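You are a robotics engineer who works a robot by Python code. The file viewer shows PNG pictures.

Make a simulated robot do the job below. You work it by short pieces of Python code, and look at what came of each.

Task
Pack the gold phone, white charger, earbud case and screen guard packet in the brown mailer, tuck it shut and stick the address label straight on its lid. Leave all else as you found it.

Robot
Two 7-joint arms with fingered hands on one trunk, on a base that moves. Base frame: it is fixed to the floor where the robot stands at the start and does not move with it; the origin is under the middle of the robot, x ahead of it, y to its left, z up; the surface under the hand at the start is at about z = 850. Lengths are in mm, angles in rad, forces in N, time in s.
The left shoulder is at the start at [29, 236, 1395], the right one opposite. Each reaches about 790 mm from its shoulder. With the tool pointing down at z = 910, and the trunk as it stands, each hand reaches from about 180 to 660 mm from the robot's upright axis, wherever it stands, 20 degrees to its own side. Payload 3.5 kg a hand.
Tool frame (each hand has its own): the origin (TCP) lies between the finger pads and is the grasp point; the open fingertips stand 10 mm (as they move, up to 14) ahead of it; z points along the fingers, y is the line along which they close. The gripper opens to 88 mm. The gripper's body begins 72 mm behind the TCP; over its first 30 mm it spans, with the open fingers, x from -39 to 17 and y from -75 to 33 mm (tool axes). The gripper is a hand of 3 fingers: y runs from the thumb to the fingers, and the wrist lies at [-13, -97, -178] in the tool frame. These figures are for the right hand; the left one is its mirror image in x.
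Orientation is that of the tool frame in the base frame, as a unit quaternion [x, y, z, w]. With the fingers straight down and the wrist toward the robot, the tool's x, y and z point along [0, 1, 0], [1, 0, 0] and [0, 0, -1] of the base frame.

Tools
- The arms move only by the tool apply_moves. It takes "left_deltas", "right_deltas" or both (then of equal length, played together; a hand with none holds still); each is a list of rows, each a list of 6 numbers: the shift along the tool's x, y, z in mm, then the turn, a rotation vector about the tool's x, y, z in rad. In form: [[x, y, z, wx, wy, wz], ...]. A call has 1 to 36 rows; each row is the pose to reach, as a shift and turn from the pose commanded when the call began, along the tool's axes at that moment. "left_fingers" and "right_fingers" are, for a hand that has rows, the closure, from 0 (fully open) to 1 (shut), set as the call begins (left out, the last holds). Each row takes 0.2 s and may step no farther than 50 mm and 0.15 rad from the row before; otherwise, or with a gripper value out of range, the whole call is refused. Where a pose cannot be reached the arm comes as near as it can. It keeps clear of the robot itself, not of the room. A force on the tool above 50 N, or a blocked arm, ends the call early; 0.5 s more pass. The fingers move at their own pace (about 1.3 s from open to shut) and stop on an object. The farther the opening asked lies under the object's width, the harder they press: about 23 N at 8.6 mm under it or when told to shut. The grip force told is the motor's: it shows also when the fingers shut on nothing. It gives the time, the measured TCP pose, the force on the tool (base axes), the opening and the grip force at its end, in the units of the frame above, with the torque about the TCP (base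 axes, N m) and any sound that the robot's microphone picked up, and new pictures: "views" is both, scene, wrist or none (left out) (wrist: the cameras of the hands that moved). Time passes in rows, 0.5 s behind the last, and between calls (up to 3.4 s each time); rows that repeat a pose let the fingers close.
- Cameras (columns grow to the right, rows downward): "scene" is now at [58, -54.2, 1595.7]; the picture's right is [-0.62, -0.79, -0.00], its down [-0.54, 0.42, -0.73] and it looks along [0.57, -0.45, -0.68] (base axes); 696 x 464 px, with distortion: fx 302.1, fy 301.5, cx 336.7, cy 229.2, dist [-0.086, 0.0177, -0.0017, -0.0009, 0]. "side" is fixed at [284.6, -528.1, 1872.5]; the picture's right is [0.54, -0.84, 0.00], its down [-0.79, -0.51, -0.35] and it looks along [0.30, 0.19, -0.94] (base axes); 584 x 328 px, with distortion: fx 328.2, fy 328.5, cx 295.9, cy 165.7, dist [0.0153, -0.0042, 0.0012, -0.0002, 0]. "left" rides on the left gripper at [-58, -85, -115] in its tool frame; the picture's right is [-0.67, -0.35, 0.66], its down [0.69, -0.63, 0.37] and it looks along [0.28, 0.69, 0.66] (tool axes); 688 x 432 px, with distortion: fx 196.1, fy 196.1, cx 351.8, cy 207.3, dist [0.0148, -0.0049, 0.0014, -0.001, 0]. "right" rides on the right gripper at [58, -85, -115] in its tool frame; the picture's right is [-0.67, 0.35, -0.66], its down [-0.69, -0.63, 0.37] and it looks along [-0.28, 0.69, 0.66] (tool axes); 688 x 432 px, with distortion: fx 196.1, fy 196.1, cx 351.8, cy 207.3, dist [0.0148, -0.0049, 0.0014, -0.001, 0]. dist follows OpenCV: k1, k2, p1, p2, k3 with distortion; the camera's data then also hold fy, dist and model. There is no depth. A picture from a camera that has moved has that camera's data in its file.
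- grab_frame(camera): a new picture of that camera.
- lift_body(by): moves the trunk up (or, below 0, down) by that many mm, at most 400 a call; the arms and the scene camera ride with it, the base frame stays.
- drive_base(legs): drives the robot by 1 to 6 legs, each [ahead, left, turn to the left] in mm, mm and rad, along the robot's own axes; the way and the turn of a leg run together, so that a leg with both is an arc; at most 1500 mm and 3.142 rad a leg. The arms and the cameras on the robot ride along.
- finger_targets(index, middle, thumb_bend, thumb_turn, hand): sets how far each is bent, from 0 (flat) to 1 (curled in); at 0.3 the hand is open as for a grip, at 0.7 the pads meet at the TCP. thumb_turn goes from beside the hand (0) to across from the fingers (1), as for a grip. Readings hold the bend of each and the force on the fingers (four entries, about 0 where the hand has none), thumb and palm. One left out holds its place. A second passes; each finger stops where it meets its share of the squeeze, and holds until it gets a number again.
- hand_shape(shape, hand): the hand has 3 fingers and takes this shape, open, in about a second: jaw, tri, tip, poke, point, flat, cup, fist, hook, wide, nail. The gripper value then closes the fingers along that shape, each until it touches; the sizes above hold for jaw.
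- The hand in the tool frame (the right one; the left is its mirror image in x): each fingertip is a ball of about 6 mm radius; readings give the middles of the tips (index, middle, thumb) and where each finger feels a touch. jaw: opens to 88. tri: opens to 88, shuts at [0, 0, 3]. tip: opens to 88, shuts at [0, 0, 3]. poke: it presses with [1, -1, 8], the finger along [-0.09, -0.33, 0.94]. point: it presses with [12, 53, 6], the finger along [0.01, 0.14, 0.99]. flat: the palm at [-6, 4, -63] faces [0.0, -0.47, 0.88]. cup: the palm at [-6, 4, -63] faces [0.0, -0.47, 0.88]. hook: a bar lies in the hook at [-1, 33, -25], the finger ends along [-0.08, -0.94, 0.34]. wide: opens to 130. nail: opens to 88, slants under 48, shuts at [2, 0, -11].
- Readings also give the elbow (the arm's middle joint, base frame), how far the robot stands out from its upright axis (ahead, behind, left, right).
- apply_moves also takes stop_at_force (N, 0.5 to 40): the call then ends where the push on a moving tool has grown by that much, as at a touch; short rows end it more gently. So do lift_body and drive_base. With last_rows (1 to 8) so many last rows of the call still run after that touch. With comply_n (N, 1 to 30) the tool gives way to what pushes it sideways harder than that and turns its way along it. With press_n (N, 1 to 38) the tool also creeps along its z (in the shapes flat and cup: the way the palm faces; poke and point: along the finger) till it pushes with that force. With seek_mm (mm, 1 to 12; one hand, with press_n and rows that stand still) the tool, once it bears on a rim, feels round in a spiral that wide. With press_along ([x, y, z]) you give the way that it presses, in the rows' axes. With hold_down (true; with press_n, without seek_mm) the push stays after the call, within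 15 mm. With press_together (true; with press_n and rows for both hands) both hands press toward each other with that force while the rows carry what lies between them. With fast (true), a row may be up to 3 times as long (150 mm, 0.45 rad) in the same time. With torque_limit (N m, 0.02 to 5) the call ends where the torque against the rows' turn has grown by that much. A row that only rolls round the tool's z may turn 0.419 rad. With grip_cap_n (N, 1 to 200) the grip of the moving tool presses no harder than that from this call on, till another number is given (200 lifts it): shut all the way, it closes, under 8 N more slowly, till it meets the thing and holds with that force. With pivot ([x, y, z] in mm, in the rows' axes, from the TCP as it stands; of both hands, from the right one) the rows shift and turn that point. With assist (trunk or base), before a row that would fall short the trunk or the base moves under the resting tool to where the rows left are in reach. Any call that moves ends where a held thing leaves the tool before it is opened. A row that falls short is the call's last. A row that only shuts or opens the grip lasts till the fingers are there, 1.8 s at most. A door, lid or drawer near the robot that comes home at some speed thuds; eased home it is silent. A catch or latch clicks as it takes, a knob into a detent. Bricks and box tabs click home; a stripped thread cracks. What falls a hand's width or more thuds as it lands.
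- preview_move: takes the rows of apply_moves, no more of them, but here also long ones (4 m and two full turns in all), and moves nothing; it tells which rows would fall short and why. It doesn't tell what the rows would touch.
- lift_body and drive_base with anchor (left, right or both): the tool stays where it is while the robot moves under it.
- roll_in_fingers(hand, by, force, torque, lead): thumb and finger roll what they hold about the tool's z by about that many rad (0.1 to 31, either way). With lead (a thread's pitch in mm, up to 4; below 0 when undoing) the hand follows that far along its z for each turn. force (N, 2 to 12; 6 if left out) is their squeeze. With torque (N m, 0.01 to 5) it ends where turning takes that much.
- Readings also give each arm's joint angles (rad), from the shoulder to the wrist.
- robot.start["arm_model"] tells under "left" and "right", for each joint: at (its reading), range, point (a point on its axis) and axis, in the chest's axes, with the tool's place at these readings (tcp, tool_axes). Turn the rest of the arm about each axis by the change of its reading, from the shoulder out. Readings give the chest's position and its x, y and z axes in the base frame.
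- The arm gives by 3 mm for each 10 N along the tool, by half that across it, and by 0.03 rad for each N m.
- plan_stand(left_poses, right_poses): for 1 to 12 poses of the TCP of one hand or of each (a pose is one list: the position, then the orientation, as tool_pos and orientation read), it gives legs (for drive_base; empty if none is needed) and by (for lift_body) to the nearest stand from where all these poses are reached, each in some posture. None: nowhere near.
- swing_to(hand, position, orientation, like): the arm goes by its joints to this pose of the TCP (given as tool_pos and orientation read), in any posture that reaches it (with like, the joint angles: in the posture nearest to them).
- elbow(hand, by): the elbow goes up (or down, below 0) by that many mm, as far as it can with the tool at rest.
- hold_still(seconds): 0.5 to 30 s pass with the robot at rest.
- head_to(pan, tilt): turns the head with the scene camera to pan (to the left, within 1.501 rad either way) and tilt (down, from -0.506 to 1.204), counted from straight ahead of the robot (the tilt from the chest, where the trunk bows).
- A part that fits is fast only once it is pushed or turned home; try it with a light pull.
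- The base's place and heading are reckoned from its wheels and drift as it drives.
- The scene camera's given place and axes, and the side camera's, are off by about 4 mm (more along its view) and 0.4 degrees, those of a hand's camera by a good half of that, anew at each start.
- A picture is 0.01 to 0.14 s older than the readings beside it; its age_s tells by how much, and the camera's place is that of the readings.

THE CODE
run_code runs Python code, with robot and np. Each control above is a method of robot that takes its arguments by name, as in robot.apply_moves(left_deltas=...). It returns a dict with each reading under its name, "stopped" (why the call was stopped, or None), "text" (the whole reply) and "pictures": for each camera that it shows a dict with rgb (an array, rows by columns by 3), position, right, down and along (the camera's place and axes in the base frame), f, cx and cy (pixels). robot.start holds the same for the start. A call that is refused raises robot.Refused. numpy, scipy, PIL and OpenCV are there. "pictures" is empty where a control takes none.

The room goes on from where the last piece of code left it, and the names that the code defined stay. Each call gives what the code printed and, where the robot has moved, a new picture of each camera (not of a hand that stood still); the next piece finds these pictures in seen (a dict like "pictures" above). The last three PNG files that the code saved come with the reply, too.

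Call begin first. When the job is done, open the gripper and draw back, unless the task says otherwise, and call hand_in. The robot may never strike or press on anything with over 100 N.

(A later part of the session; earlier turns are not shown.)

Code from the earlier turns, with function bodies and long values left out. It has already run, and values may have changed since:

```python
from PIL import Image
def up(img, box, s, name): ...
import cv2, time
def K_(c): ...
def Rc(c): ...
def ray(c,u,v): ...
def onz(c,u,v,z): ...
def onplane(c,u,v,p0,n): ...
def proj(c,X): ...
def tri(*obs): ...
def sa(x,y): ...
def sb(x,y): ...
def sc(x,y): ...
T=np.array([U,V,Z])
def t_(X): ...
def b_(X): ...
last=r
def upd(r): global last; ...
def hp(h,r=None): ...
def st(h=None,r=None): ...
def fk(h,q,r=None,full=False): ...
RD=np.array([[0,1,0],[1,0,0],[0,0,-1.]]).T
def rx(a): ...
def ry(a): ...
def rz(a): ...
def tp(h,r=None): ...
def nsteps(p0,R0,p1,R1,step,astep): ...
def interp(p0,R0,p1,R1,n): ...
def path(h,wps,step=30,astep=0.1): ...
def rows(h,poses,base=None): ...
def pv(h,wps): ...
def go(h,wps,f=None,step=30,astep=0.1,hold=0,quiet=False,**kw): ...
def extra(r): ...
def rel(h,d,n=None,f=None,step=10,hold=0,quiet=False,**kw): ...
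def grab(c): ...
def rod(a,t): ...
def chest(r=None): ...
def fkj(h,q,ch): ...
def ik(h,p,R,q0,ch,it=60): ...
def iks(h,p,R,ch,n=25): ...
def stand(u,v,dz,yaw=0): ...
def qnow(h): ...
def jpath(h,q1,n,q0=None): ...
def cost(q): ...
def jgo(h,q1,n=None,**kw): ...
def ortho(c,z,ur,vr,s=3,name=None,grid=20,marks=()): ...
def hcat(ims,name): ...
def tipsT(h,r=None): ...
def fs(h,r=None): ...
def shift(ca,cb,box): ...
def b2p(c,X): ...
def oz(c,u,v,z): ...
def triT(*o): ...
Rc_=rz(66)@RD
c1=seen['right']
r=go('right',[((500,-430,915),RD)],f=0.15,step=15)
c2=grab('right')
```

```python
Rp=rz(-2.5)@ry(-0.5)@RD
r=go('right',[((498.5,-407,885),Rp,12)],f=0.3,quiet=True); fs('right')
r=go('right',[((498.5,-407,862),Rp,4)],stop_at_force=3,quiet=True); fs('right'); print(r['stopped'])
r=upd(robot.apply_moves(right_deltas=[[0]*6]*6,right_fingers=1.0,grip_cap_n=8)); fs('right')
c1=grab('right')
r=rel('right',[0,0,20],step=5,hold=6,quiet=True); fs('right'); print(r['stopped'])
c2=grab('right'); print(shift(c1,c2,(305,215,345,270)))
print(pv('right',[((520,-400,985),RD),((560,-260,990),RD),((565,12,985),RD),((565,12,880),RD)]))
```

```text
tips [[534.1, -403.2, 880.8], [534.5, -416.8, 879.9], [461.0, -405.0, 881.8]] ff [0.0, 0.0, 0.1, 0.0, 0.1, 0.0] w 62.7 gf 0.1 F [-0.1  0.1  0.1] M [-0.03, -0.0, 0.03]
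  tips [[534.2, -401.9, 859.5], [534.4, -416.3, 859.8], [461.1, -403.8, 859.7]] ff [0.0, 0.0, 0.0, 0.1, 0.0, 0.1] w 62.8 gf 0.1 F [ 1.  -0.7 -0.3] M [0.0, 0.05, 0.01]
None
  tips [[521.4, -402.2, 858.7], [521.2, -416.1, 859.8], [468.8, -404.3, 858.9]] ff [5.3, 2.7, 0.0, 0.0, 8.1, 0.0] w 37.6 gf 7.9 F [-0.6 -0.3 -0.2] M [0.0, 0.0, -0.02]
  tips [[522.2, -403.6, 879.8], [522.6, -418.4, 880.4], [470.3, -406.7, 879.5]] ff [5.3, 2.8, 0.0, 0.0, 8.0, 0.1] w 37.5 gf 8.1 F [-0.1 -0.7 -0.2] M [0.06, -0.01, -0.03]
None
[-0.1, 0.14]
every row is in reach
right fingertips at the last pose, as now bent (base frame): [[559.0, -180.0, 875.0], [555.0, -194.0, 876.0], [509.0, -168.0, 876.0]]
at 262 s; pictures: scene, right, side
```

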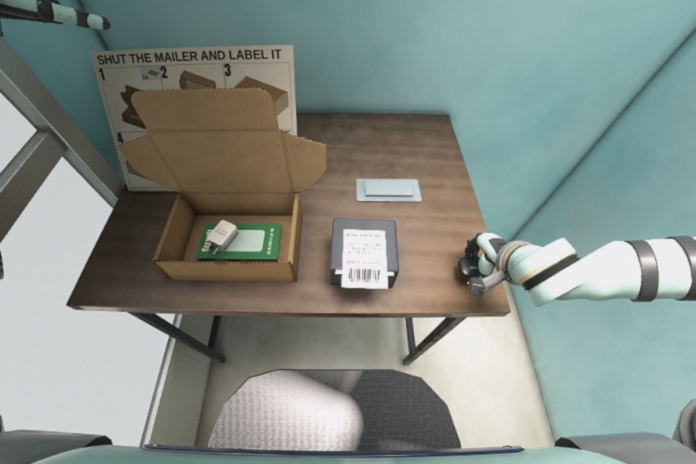

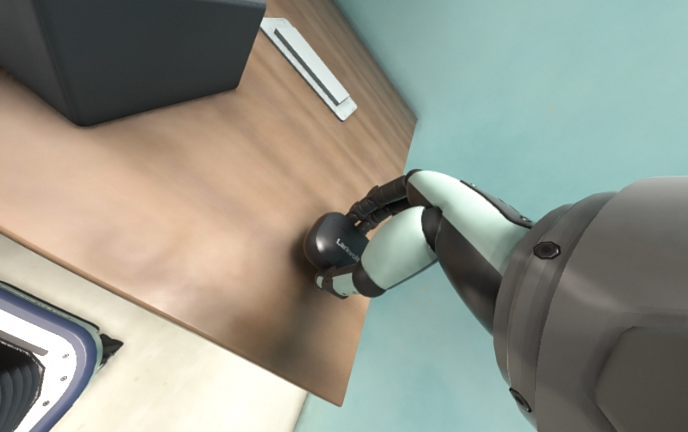

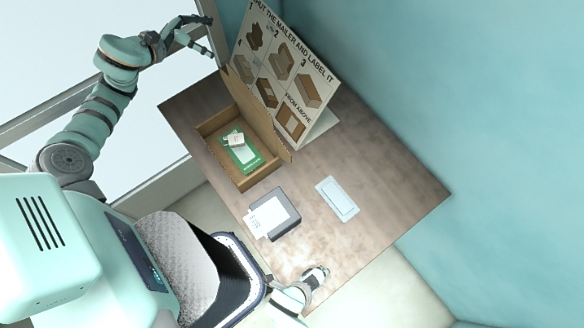

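```python
r=go('right',[((520,-400,985),RD),((560,-260,990),RD),((568,20,985),RD)],step=25); fs('right')
if not r['stopped']:
    r=go('right',[((569,20,893),RD,14)],quiet=True); fs('right'); print(r['stopped'])
    r=rel('right',[0,0,-22],step=2,stop_at_force=2.5,quiet=True); fs('right'); print(r['stopped'],tp('right')[0])
    if tp('right')[0][2]<882:
        r=upd(robot.apply_moves(right_deltas=[[0]*6]*4,right_fingers=0.33)); fs('right'); extra(r)
        r=go('right',[((568,20,920),RD,8),((555,0,990),RD,20)])
        c9=grab('right'); ortho(c9,875,(470,650),(-80,190),3,'a.png')
```

```text
right T [567.6  20.7 985.1] y [1.0, -0.001, -0.001] z [-0.001, -0.002, -1.0] F [ 0.5 -0.1 -0.4] w 37.3 gf 8.4 elb [ 475.9 -273.1 1221. ] q [1.765, 0.086, -1.468, 1.445, 1.545, -1.791, 2.354]
  >> right joints allow a turn about the tool's z of: [0.524, -2.443]
  >> stops so far: 1
  tips [[590.1, 26.1, 981.3], [591.2, 11.3, 981.9], [538.3, 21.7, 983.2]] ff [5.3, 2.4, 0.0, 0.0, 7.7, 0.0] w 37.3 gf 8.4 F [ 0.5 -0.1 -0.4] M [-0.03, -0.0, 0.02]
  tips [[592.9, 26.5, 888.2], [593.9, 13.0, 890.3], [542.0, 21.2, 889.4]] ff [5.6, 2.6, 0.0, 0.0, 8.3, 0.1] w 37.2 gf 8.3 F [ 0.1 -1.  -0.5] M [0.02, -0.03, 0.01]
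None
  tips [[592.1, 26.5, 874.7], [592.2, 13.1, 875.4], [539.3, 22.5, 875.0]] ff [5.4, 2.5, 0.0, 0.0, 8.0, 0.0] w 37.5 gf 7.6 F [-0.9  0.4  0.4] M [0.01, -0.03, -0.01]
stopped in row 9 (right hand): the force on the tool changed by as much as was asked; the commanded pose now lies on the row's line, as far along as the tool got [569.6  21.1 878.5]
  tips [[605.4, 23.9, 874.2], [604.9, 10.6, 875.6], [532.7, 19.7, 875.5]] ff [0.0, 0.1, 0.0, 0.0, 0.1, 0.0] w 61.2 gf 0.1 F [0.6 0.3 0.4] M [0.0, 0.0, 0.0]
  >> right joints allow a turn about the tool's z of: [0.524, -1.222]
  >> stops so far: 1
right T [555.4   1.7 990.4] y [1.0, -0.002, 0.004] z [0.004, 0.002, -1.0] F [-0.5  0.6  0.5] w 61.2 gf 0.1 elb [ 481.2 -292.2 1228.3] q [1.763, 0.159, -1.464, 1.592, 1.569, -1.85, 2.442]
  >> right joints allow a turn about the tool's z of: [0.524, -2.793]
  >> stops so far: 1
at 276 s; pictures: scene, right, side, a.png
```

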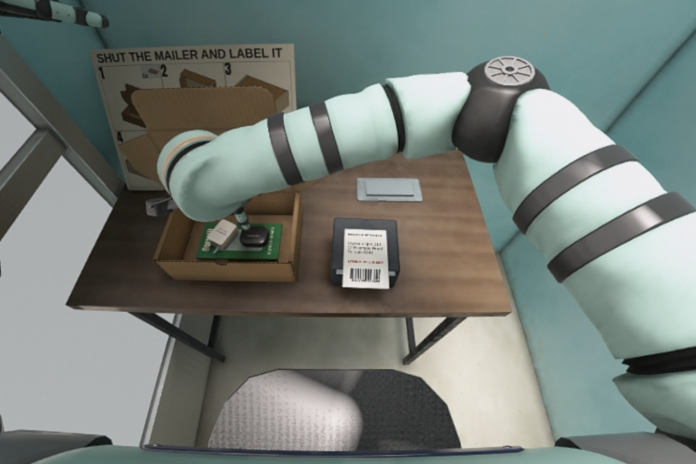

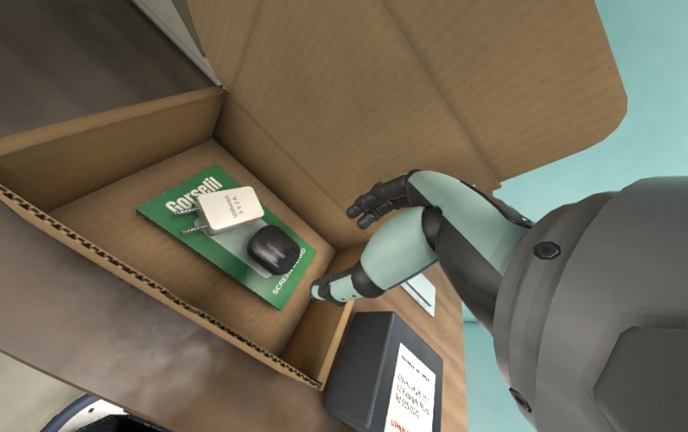

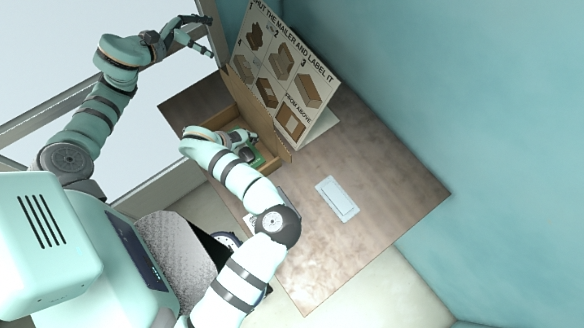

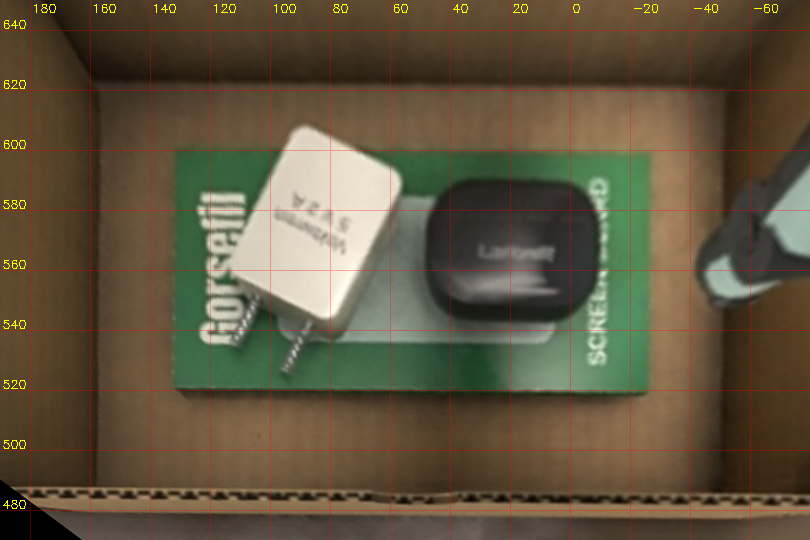

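```python
r=go('right',[((540,-150,1010),rz(20)@RD),((540,-200,1050),rz(35)@ry(-25)@RD)],step=25); d1=grab('right'); ds=grab('scene'); dsd=grab('side')
def orthoP(c,o,a,b,ar,br,s=3,name=None,grid=20):
    # picture of the plane o + A*a + B*b ; A runs to the left, B upward
    As=np.arange(ar[1],ar[0],-1/s); Bs=np.arange(br[1],br[0],-1/s)
    BB,AA=np.meshgrid(Bs,As,indexing='ij')
    X=(np.array(o,float)+AA[...,None]*np.array(a,float)+BB[...,None]*np.array(b,float)).reshape(-1,3)@T
    px=proj(c,X).reshape(len(Bs),len(As),2).astype(np.float32)
    Xc=(X-np.array(c['position']))@Rc(c).T; bad=(Xc[:,2]<0.35*np.linalg.norm(Xc,axis=1)).reshape(len(Bs),len(As)); px[bad]=-10
    im=cv2.remap(np.ascontiguousarray(c['rgb']),px[...,0],px[...,1],cv2.INTER_CUBIC)
    if grid:
        ov=im.copy()
        for u in range(int(np.ceil(br[0]/grid))*grid,int(br[1])+1,grid):
            y=int(round((br[1]-u)*s)); cv2.line(ov,(0,y),(im.shape[1],y),(255,0,0),1)
            for I in (im,ov): cv2.putText(I,str(u),(2,y-2),0,0.4,(255,255,0),1)
        for v in range(int(np.ceil(ar[0]/grid))*grid,int(ar[1])+1,grid):
            x=int(round((ar[1]-v)*s)); cv2.line(ov,(x,0),(x,im.shape[0]),(255,0,0),1)
            for I in (im,ov): cv2.putText(I,str(v),(x+2,12),0,0.4,(255,255,0),1)
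        im=cv2.addWeighted(im,0.75,ov,0.25,0)
    if name: Image.fromarray(im).save(name)
    return im
orthoP(d1,(638,0,0),(0,1,0),(0,0,1),(-150,260),(900,1180),3,'a.png')
orthoP(ds,(638,0,0),(0,1,0),(0,0,1),(-150,260),(900,1180),3,'b.png')
```

```text
right T [ 538.9 -202.3 1048.4] y [0.741, 0.52, 0.425] z [0.348, 0.244, -0.905] F [ 0.1 -0.5  0.1] w 61.2 gf 0.0 elb [ 408.8 -591.7 1188.3] q [1.264, 1.119, -1.23, 2.515, 0.73, -1.276, 1.719]
  >> right joints allow a turn about the tool's z of: [0.0, -0.873]
  >> stops so far: 1
at 280 s; pictures: scene, right, side, a.png, b.png
```

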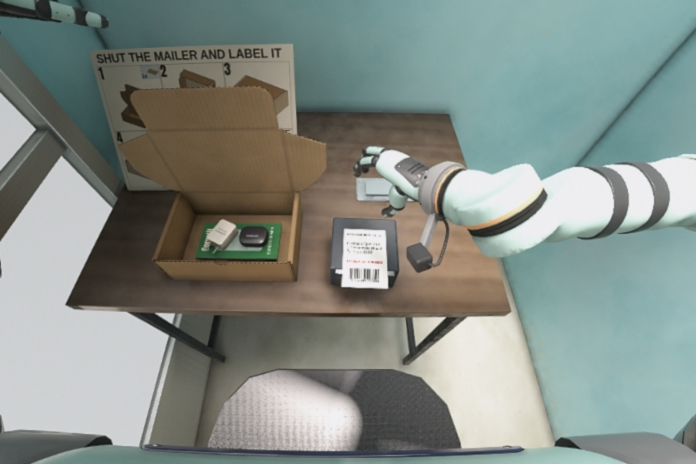

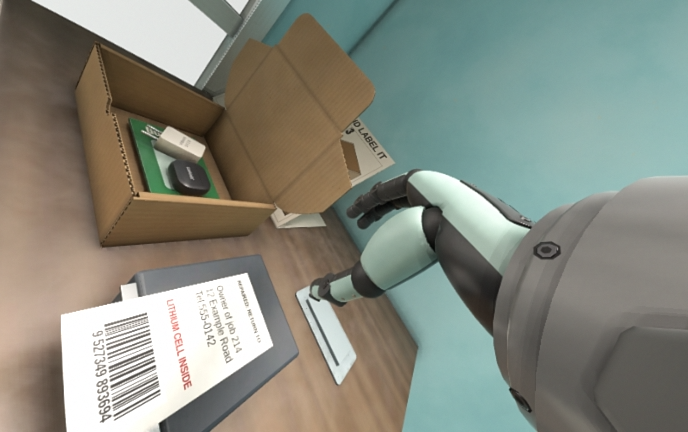

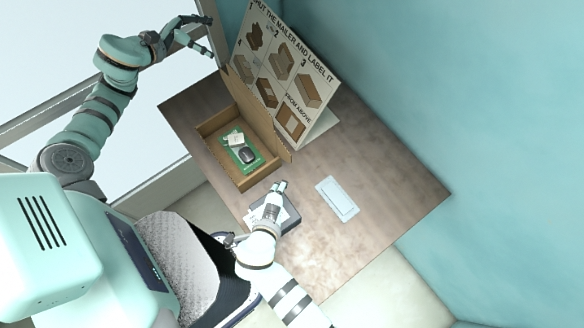

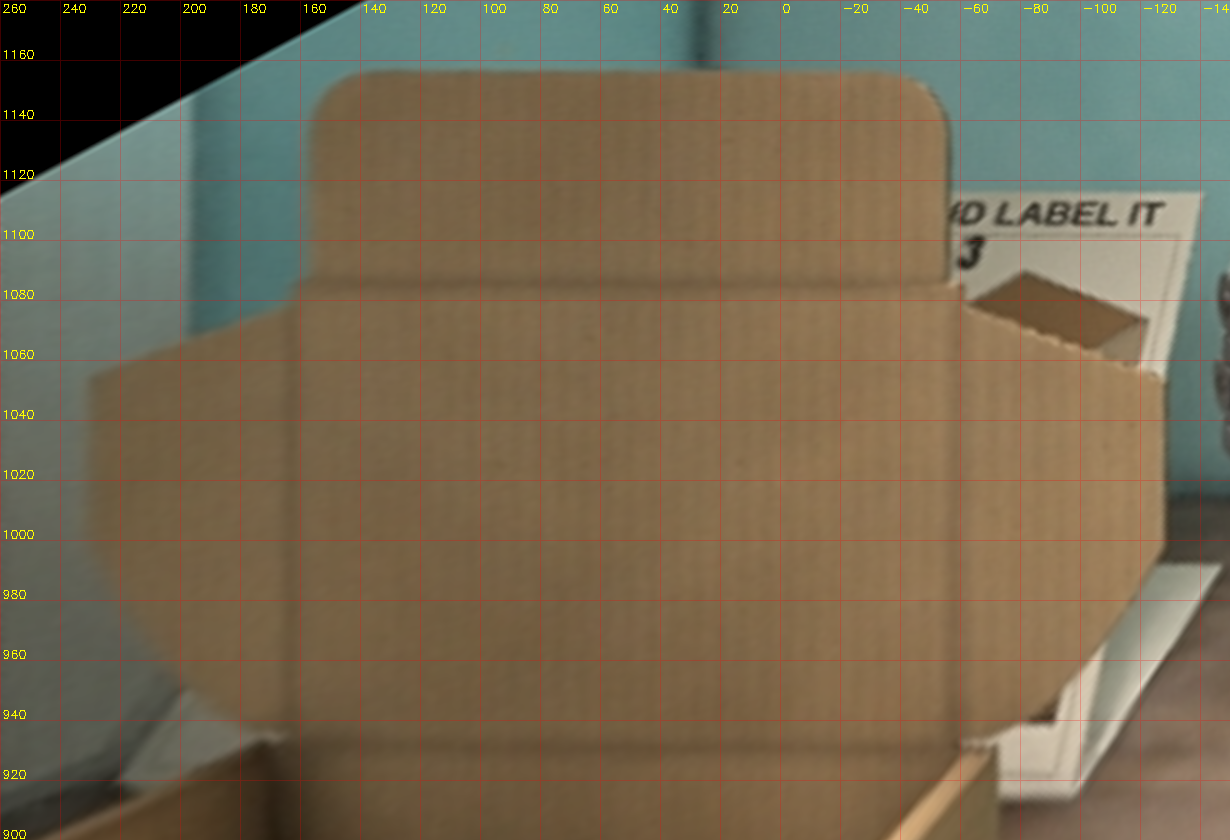

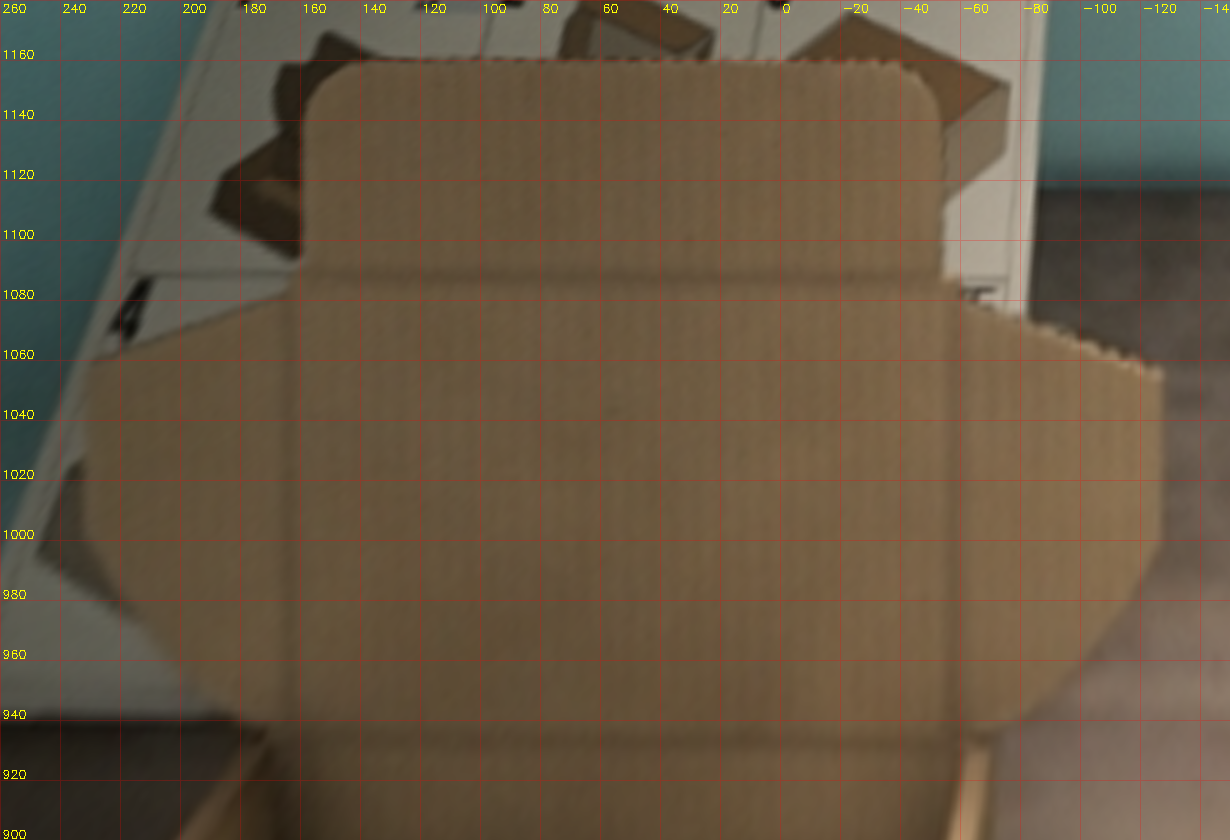

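```python
r=upd(robot.hand_shape(shape='point',hand='right')); print(r['right_fingertips'],r['right_bend'])
TIP=np.array(r['right_fingertips'][0])
RF=rz(80)@ry(-45)@RD
def tcp_for(tip,R,off=None): return np.array(tip,float)-R@(TIP if off is None else off)
def flapR(phi,w=52,z=1005,gap=8,c=(639,-58)):
    a=np.radians(phi); d=np.array([-np.sin(a),-np.cos(a)]); n=np.array([np.cos(a),-np.sin(a)])
    return np.r_[np.array(c)+w*d+gap*n,z]
w0=[(tcp_for((600,-200,1030),RF),RF),(tcp_for((662,-165,1005),RF),RF)]
print(pv('right',w0+[(tcp_for(flapR(p),RF),RF) for p in (-15,30,60,90,120,150)]))
r=go('right',w0,step=20); fs('right')
```

```text
[[12.2, 53.6, 0.7], [-7.9, -7.1, -42.9], [15.7, 28.9, -22.9]] [0.28, 0.96, 1.0, 0.64]
every row is in reach
right fingertips at the last pose, as now bent (base frame): [[566.0, -219.0, 1007.0], [547.0, -293.0, 994.0], [546.0, -247.0, 1005.0]]
right T [ 667.5 -204.2  969.4] y [0.128, 0.696, 0.706] z [0.121, 0.696, -0.708] F [-0.   0.4 -0.1] w 0.0 gf 0.0 elb [ 429.5 -556.2 1136.2] q [1.183, 0.915, -1.401, 1.395, -0.077, 0.782, 0.93]
  >> right joints allow a turn about the tool's z of: [2.618, -4.538]
  >> stops so far: 1
  tips [[662.6, -165.8, 1007.2], [668.4, -243.4, 1000.0], [652.7, -199.8, 1003.6]] ff [0.1, 0.0, 0.0, 0.0, 0.0, 0.1] w 0.0 gf 0.0 F [-0.   0.4 -0.1] M [0.0, 0.0, -0.01]
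at 284 s; pictures: scene, right, side
```

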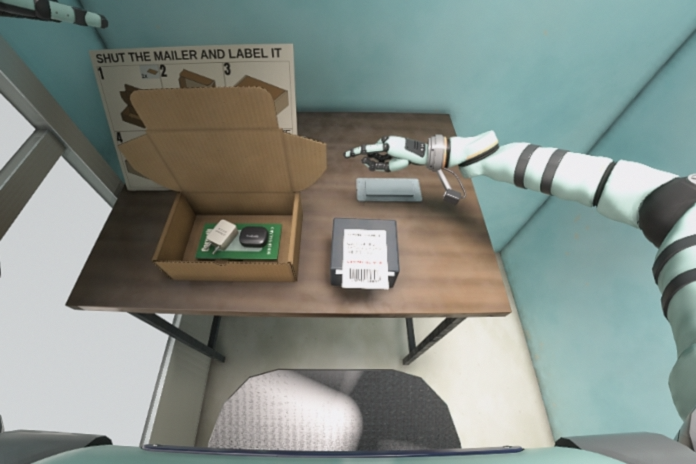

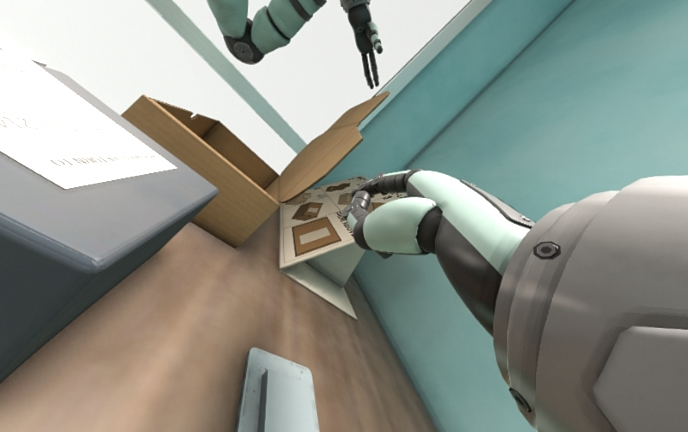

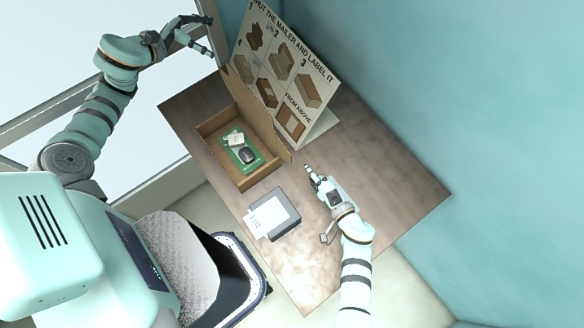

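```python
TIP=np.array(last['right_fingertips'][0])
r=go('right',[(tcp_for((662,-112,1003),RF),RF,12)]+[(tcp_for(flapR(p,z=1003),RF),RF,5) for p in (0,15,30,50)],hold=3,quiet=True); fs('right'); print(r['stopped'])
up(grab('side')['rgb'],(180,60,340,220),6,'a.png')
```

```text
tips [[604.7, -98.1, 1001.3], [610.2, -175.9, 994.7], [595.8, -132.0, 998.9]] ff [0.7, 0.0, 0.0, 0.0, 1.5, 0.0] w 80.7 gf 0.0 F [ 0.1 -1.4 -0.1] M [0.06, 0.03, 0.0]
None
at 289 s; pictures: scene, right, side, a.png
```

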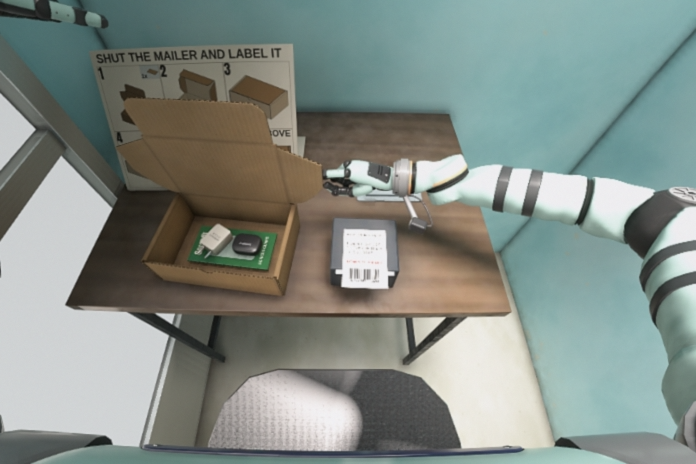

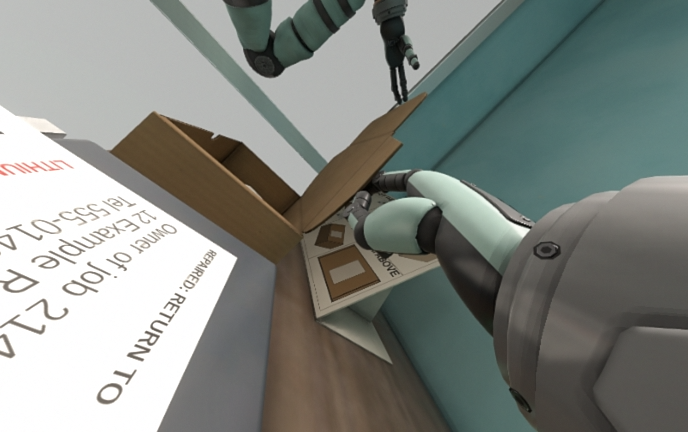

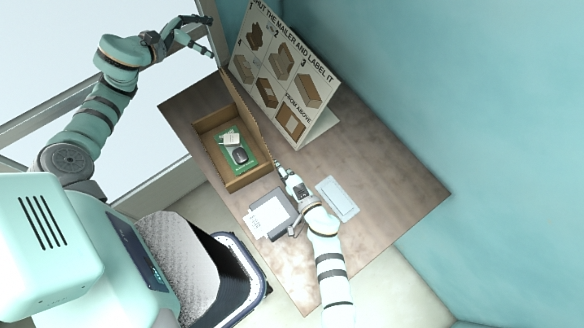

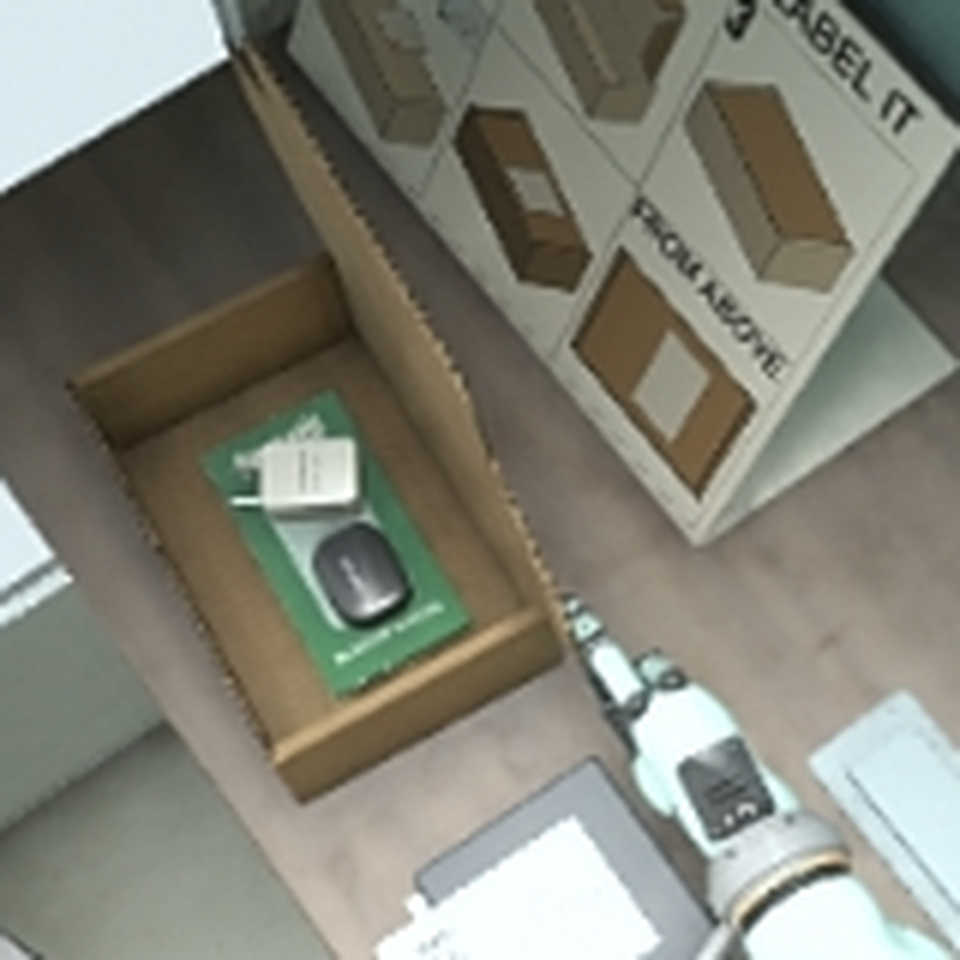

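```python
from scipy.optimize import minimize
from scipy.ndimage import gaussian_filter, map_coordinates
BD=dict(depth=158.5,ho=124.,hi=114.5,H=931.,L=153.,hc=111.,W=69.,F=72.,hf=106.5)
def lidframe(x):
    hu,hv,yaw,al=x[:4]; Rb=rz(yaw); o=np.array([hu,hv,932.]); a=np.radians(al)
    s=Rb@np.array([-np.sin(a),0,np.cos(a)]); n=Rb@np.array([-np.cos(a),0,-np.sin(a)]); b=Rb@np.array([0,1.,0])
    return o,s,n,b   # s along lid, n its inner normal, b left ; al=0 upright, 90 shut
def flap_pt(x,side,s_,w,off=0):
    o,s,n,b=lidframe(x); sg=1 if side=='L' else -1; ph=np.radians(x[5] if side=='L' else x[4])
    d=sg*b*np.cos(ph)+n*np.sin(ph); no=-n*np.cos(ph)+sg*b*np.sin(ph)
    return o+sg*b*BD['hc']+s*s_+d*w+no*off
def front_pt(x,bb,w,off=0):
    o,s,n,b=lidframe(x); ph=np.radians(x[6]); d=s*np.cos(ph)+n*np.sin(ph); no=-n*np.cos(ph)+s*np.sin(ph)
    return o+s*BD['L']+b*bb+d*w+no*off
def box_pt(x,a,b,z): return np.array([x[0],x[1],0])+rz(x[2])@np.array([a,b,z])
FP=[(2,0),(7,22),(28,46),(66,69),(122,69),(147,0)]
def wire(x):
    D,ho,hi,H=BD['depth'],BD['ho'],BD['hi'],BD['H']; o,s,n,b=lidframe(x); hc=BD['hc']; hf=BD['hf']
    return {'rim':[box_pt(x,*p) for p in [(0,ho,H),(-D,ho,H),(-D,-ho,H),(0,-ho,H)]],
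     'foot':[box_pt(x,*p) for p in [(-D,ho,H),(-D,ho,850),(-D,-ho,850),(0,-ho,850),(0,-ho,H)]],
     'fr':[box_pt(x,-D,-ho,H),box_pt(x,-D,-ho,850)],
     'lid':[o+b*hc,o+b*hc+s*BD['L'],o-b*hc+s*BD['L'],o-b*hc,o+b*hc],
     'R':[flap_pt(x,'R',*p) for p in FP],'L':[flap_pt(x,'L',*p) for p in FP],
     'F':[front_pt(x,*p) for p in [(hf,0),(hf,52),(hf-6,66),(hf-20,72),(-hf+20,72),(-hf+6,66),(-hf,52),(-hf,0)]]}
def dens(pl,d=6):
    out=[]
    for p,q in zip(pl[:-1],pl[1:]):
        n=max(2,int(np.linalg.norm(q-p)/d)); out+=[p+(q-p)*k/n for k in range(n)]
    return np.array(out+[pl[-1]])
def camoff(c,d): 
    c=dict(c); c['position']=np.array(c['position'])+b_(d); return c
def overlay(c,x,size=760,pad=25,box=None,extra_pts=(),draw=True):
    W=wire(x); allp=np.vstack([proj(c,dens(v)@T) for v in W.values()])
    H_,W_=c['rgb'].shape[:2]
    if box is None:
        lo=np.clip(allp.min(0)-pad,0,[W_,H_]); hi=np.clip(allp.max(0)+pad,0,[W_,H_]); m=int(min(max(hi-lo),H_))
        x0=int(np.clip((lo[0]+hi[0]-m)/2,0,W_-m)); y0=int(np.clip((lo[1]+hi[1]-m)/2,0,H_-m))
    else: x0,y0,m=box
    s=size/m; im=cv2.resize(c['rgb'][y0:y0+m,x0:x0+m],(size,size),interpolation=cv2.INTER_CUBIC)
    im=(255*(im/255.)**0.75).astype(np.uint8)
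    if draw:
      for k,v in W.items():
        X=dens(v,4)@T; Xc=(X-np.array(c['position']))@Rc(c).T; ok=Xc[:,2]>0.3*np.linalg.norm(Xc,axis=1)
        for p in (proj(c,X)[ok]-[x0,y0]+.5)*s-.5: cv2.circle(im,(int(round(p[0])),int(round(p[1]))),1,{'R':(255,0,0),'L':(255,0,255),'F':(0,0,255),'lid':(255,255,0)}.get(k,(0,255,255)),-1)
    for p in extra_pts:
        q=(b2p(c,p)-[x0,y0]+.5)*s-.5; cv2.drawMarker(im,(int(q[0]),int(q[1])),(0,255,0),0,10,1)
    return im
X0=np.array([638.5,53,0,0,0,0,0.])
hcat([overlay(ds,X0),overlay(dsd,X0)],'a.png')
X1=np.array([628,52,-9,3,3,0,0.])
hcat([overlay(seen['scene'],X1),overlay(seen['side'],X1)],'b.png')
hcat([overlay(d1,X0),overlay(seen['right'],X1)],'c.png')
```

```text
at 289 s; pictures: a.png, b.png, c.png
```

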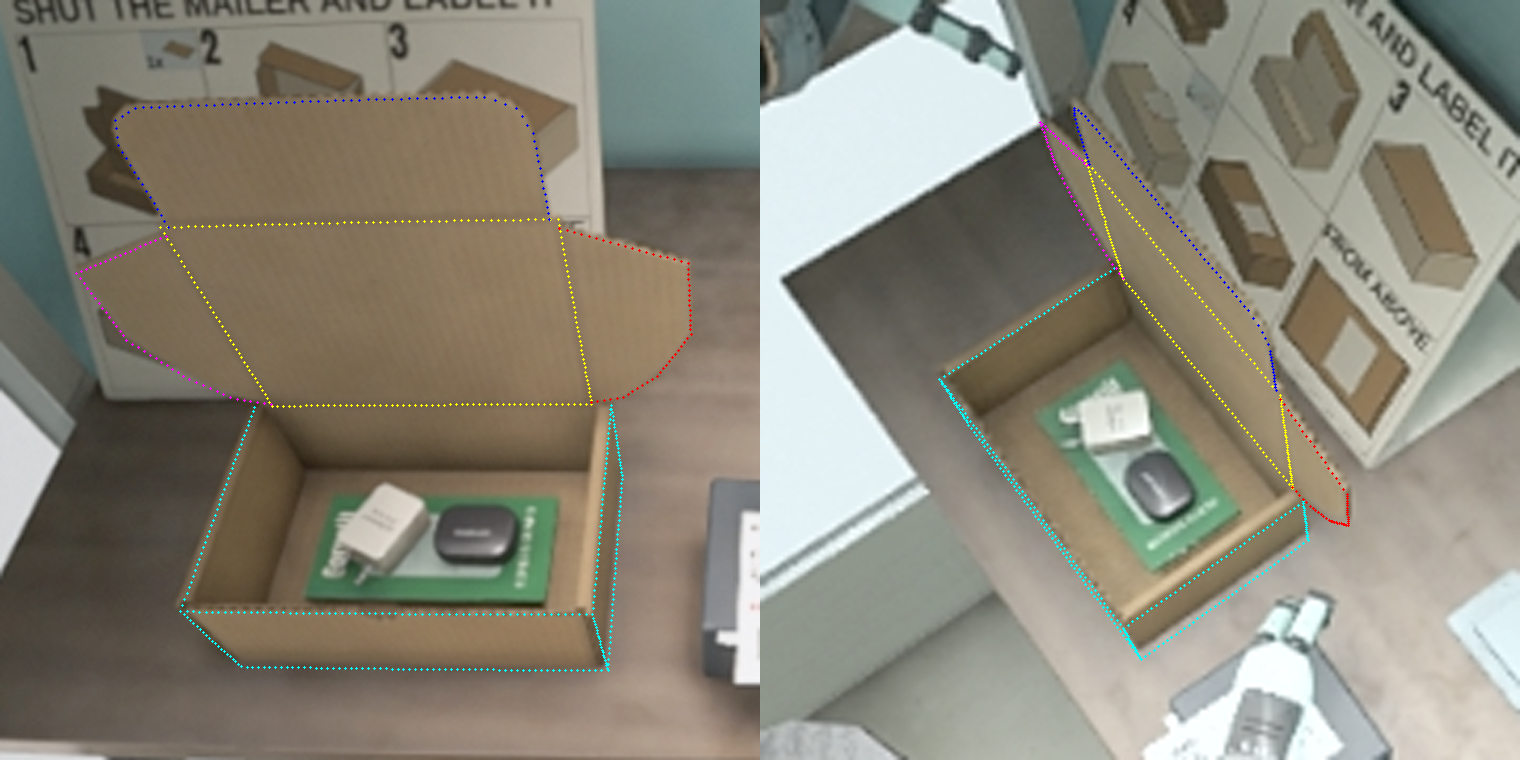

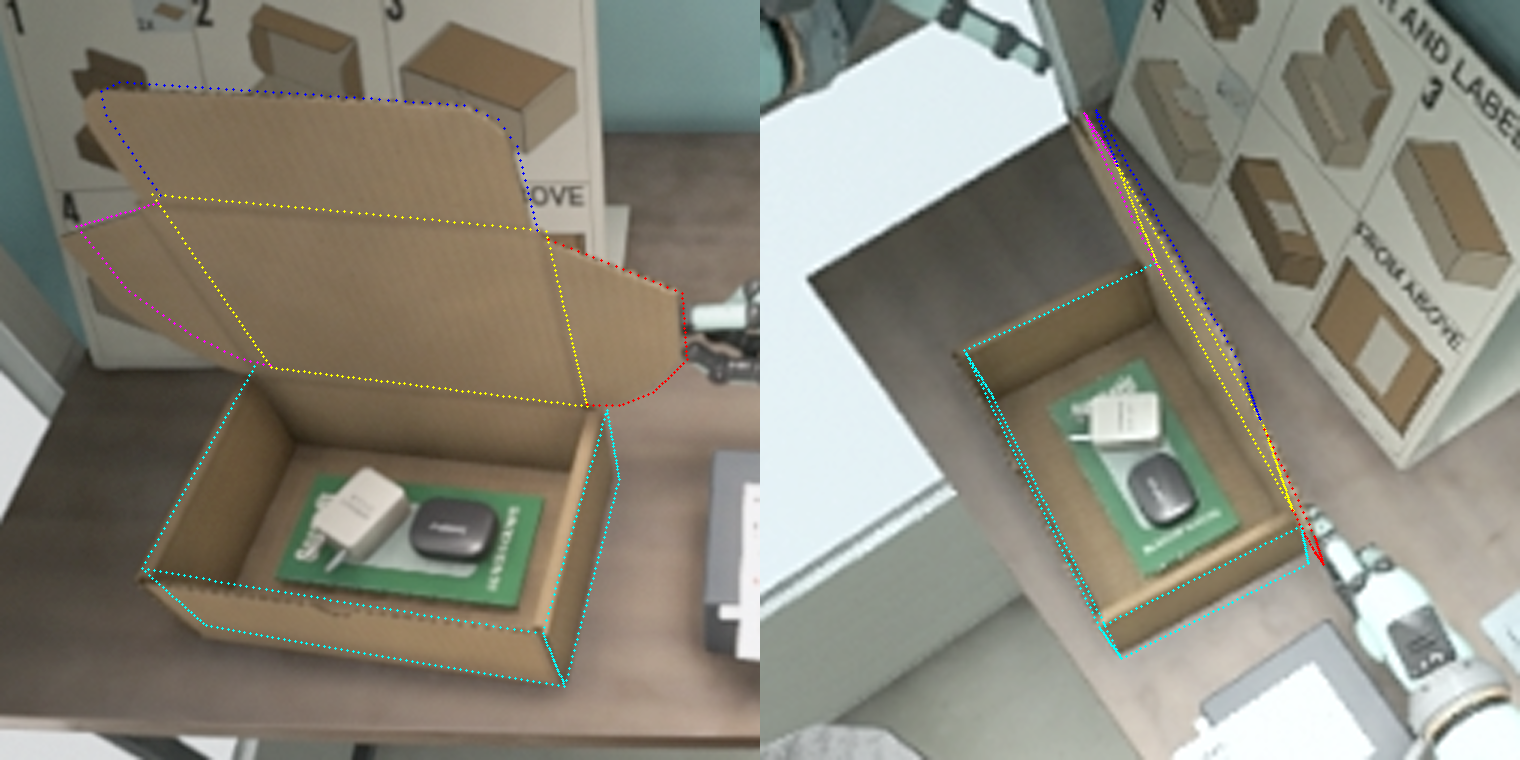

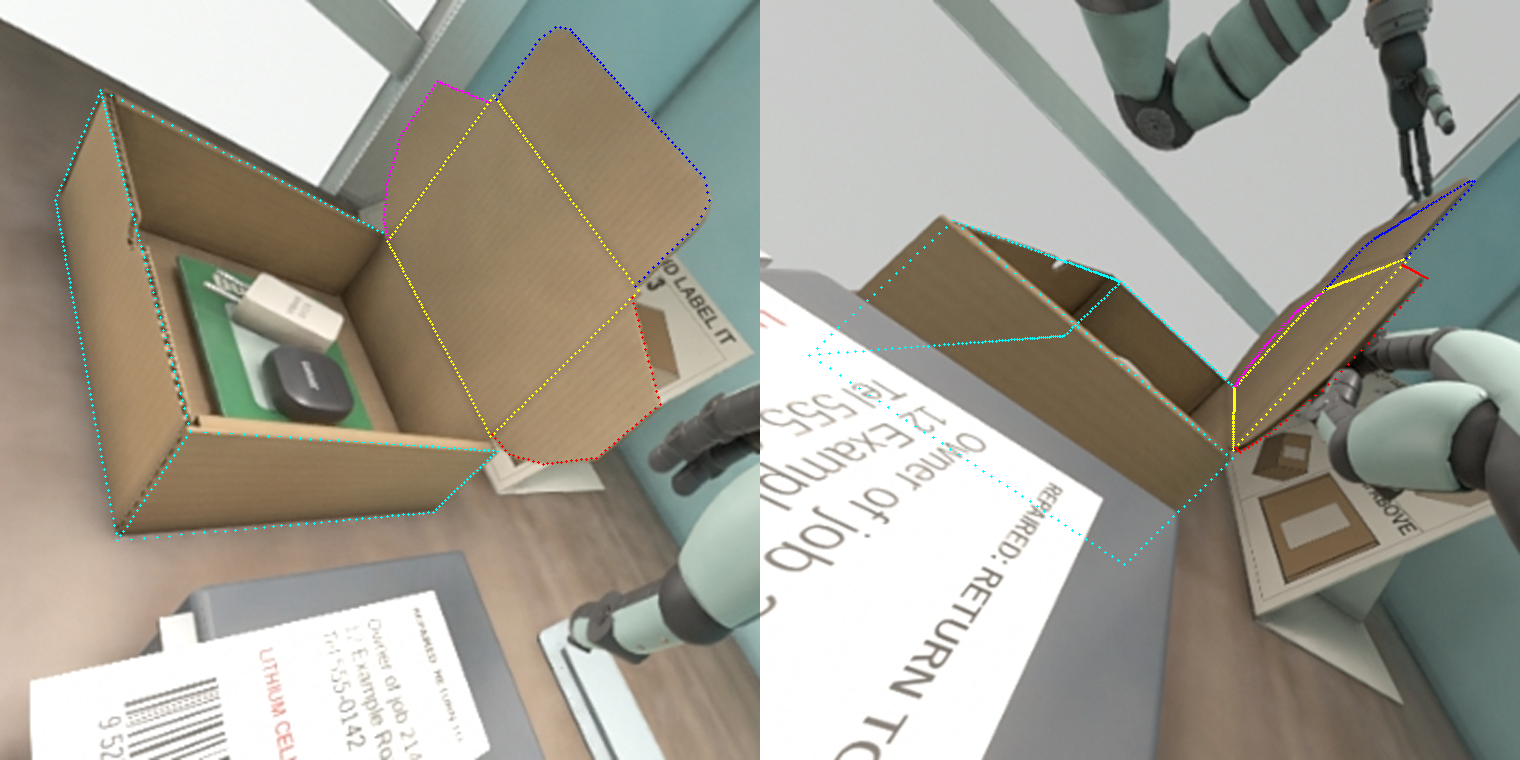

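```python
E1=dict(seen)
r=go('right',[(tcp_for((625,-112,1003),RF),RF,8),(tcp_for((630,-220,1040),RF),RF,20)],quiet=True); fs('right')
def gradim(c,sig):
    g=c['rgb'].astype(np.float32); g=np.sqrt(g+10)
    gx=gaussian_filter(g,(sig,sig,0),order=(0,1,0)); gy=gaussian_filter(g,(sig,sig,0),order=(1,0,0)); return gx,gy
def score(c,G,x,parts):
    W=wire(x); tot=0
    for k in parts:
        pl=W[k]; P_=[];Q_=[]
        for i,(p,q) in enumerate(zip(pl[:-1],pl[1:])):
            n=max(2,int(np.linalg.norm(q-p)/7+.37)); t=(np.arange(n)+.5)/n
            P_.append(p+(q-p)*t[:,None]); Q_.append(p+(q-p)*(t[:,None]+.01))
        P_=np.vstack(P_)@T;Q_=np.vstack(Q_)@T; a=proj(c,P_); d=proj(c,Q_)-a; d/=np.linalg.norm(d,axis=1)[:,None]+1e-9
        v=0
        for ch_ in range(3):
            gx=map_coordinates(G[0][...,ch_],[a[:,1],a[:,0]],order=1); gy=map_coordinates(G[1][...,ch_],[a[:,1],a[:,0]],order=1)
            v=v+(gx*d[:,1]-gy*d[:,0])**2
        tot+=np.tanh(np.sqrt(v)*1.2).sum()
    return tot
ALL=['rim','foot','lid','R','L','F']
def fit(cs,x,free=range(7),parts=ALL,sigs=(2,1.0)):
    x=np.array(x,float); free=list(free); sc_=np.array([3,3,1.5,2,4,4,4.])[free]
    for sig in sigs:
        Gs=[[g*sig for g in gradim(c,sig)] for c in cs]
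        def f(z):
            y=x.copy(); y[free]+=z*sc_; return -sum(score(c,G,y,parts) for c,G in zip(cs,Gs))
        n=len(free); s=minimize(f,np.zeros(n),method='Nelder-Mead',options=dict(initial_simplex=np.vstack([np.zeros(n),np.eye(n)*sig/1.5]),xatol=0.05,fatol=0.05,maxfev=350))
        x[free]+=s.x*sc_
    return x
def fitcam(c,x,parts=ALL):
    d=np.zeros(3)
    for sig in (2,1.):
        G=[g*sig for g in gradim(c,sig)]
        s=minimize(lambda z:-score(camoff(c,d+z),G,x,parts)+0.02*((d+z)**2).sum(),np.zeros(3),method='Nelder-Mead',options=dict(initial_simplex=np.vstack([np.zeros(3),np.eye(3)*3]),xatol=0.1,fatol=0.05)); d=d+s.x
    return d
t0=time.time(); X0f=fit([d1],X0,free=[0,1,2,3]); print(X0f,time.time()-t0)
OFF={'scene':fitcam(ds,X0f),'side':fitcam(dsd,X0f),'right':np.zeros(3),'left':np.zeros(3)}; print(OFF)
def cams(S,keys): return [camoff(S[k],OFF[k]) for k in keys]
X1=fit(cams(E1,['scene','side']),[626,53,-8,4,5,0,0]); print(X1)
def look(keys=('scene','side')): return {k:grab(k) for k in keys}
E2=look(); X2=fit(cams(E2,['scene','side']),X1); print(X2)
hcat([overlay(c,X2) for c in cams(E2,['scene','side'])],'a.png')
```

```text
tips [[628.2, -219.8, 1039.2], [634.4, -298.0, 1032.9], [620.0, -254.1, 1037.1]] ff [0.1, 0.0, 0.0, 0.1, 0.0, 0.0] w 0.0 gf 0.1 F [-0.1 -0.3  0.3] M [0.01, 0.03, 0.02]
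[641.3  53.9  -0.    0.4   0.    0.    0. ] 0.35527825355529785
{'scene': array([ 0.4,  1.1, -3.4]), 'side': array([-2.3, -1.5,  1.9]), 'right': array([0., 0., 0.]), 'left': array([0., 0., 0.])}
[623.1  56.7  -6.6   6.2  -1.4  -2.8 -10.8]
[622.8  56.4  -6.9   6.4   4.1  -4.3 -17.6]
at 292 s; pictures: scene, right, side, a.png
```

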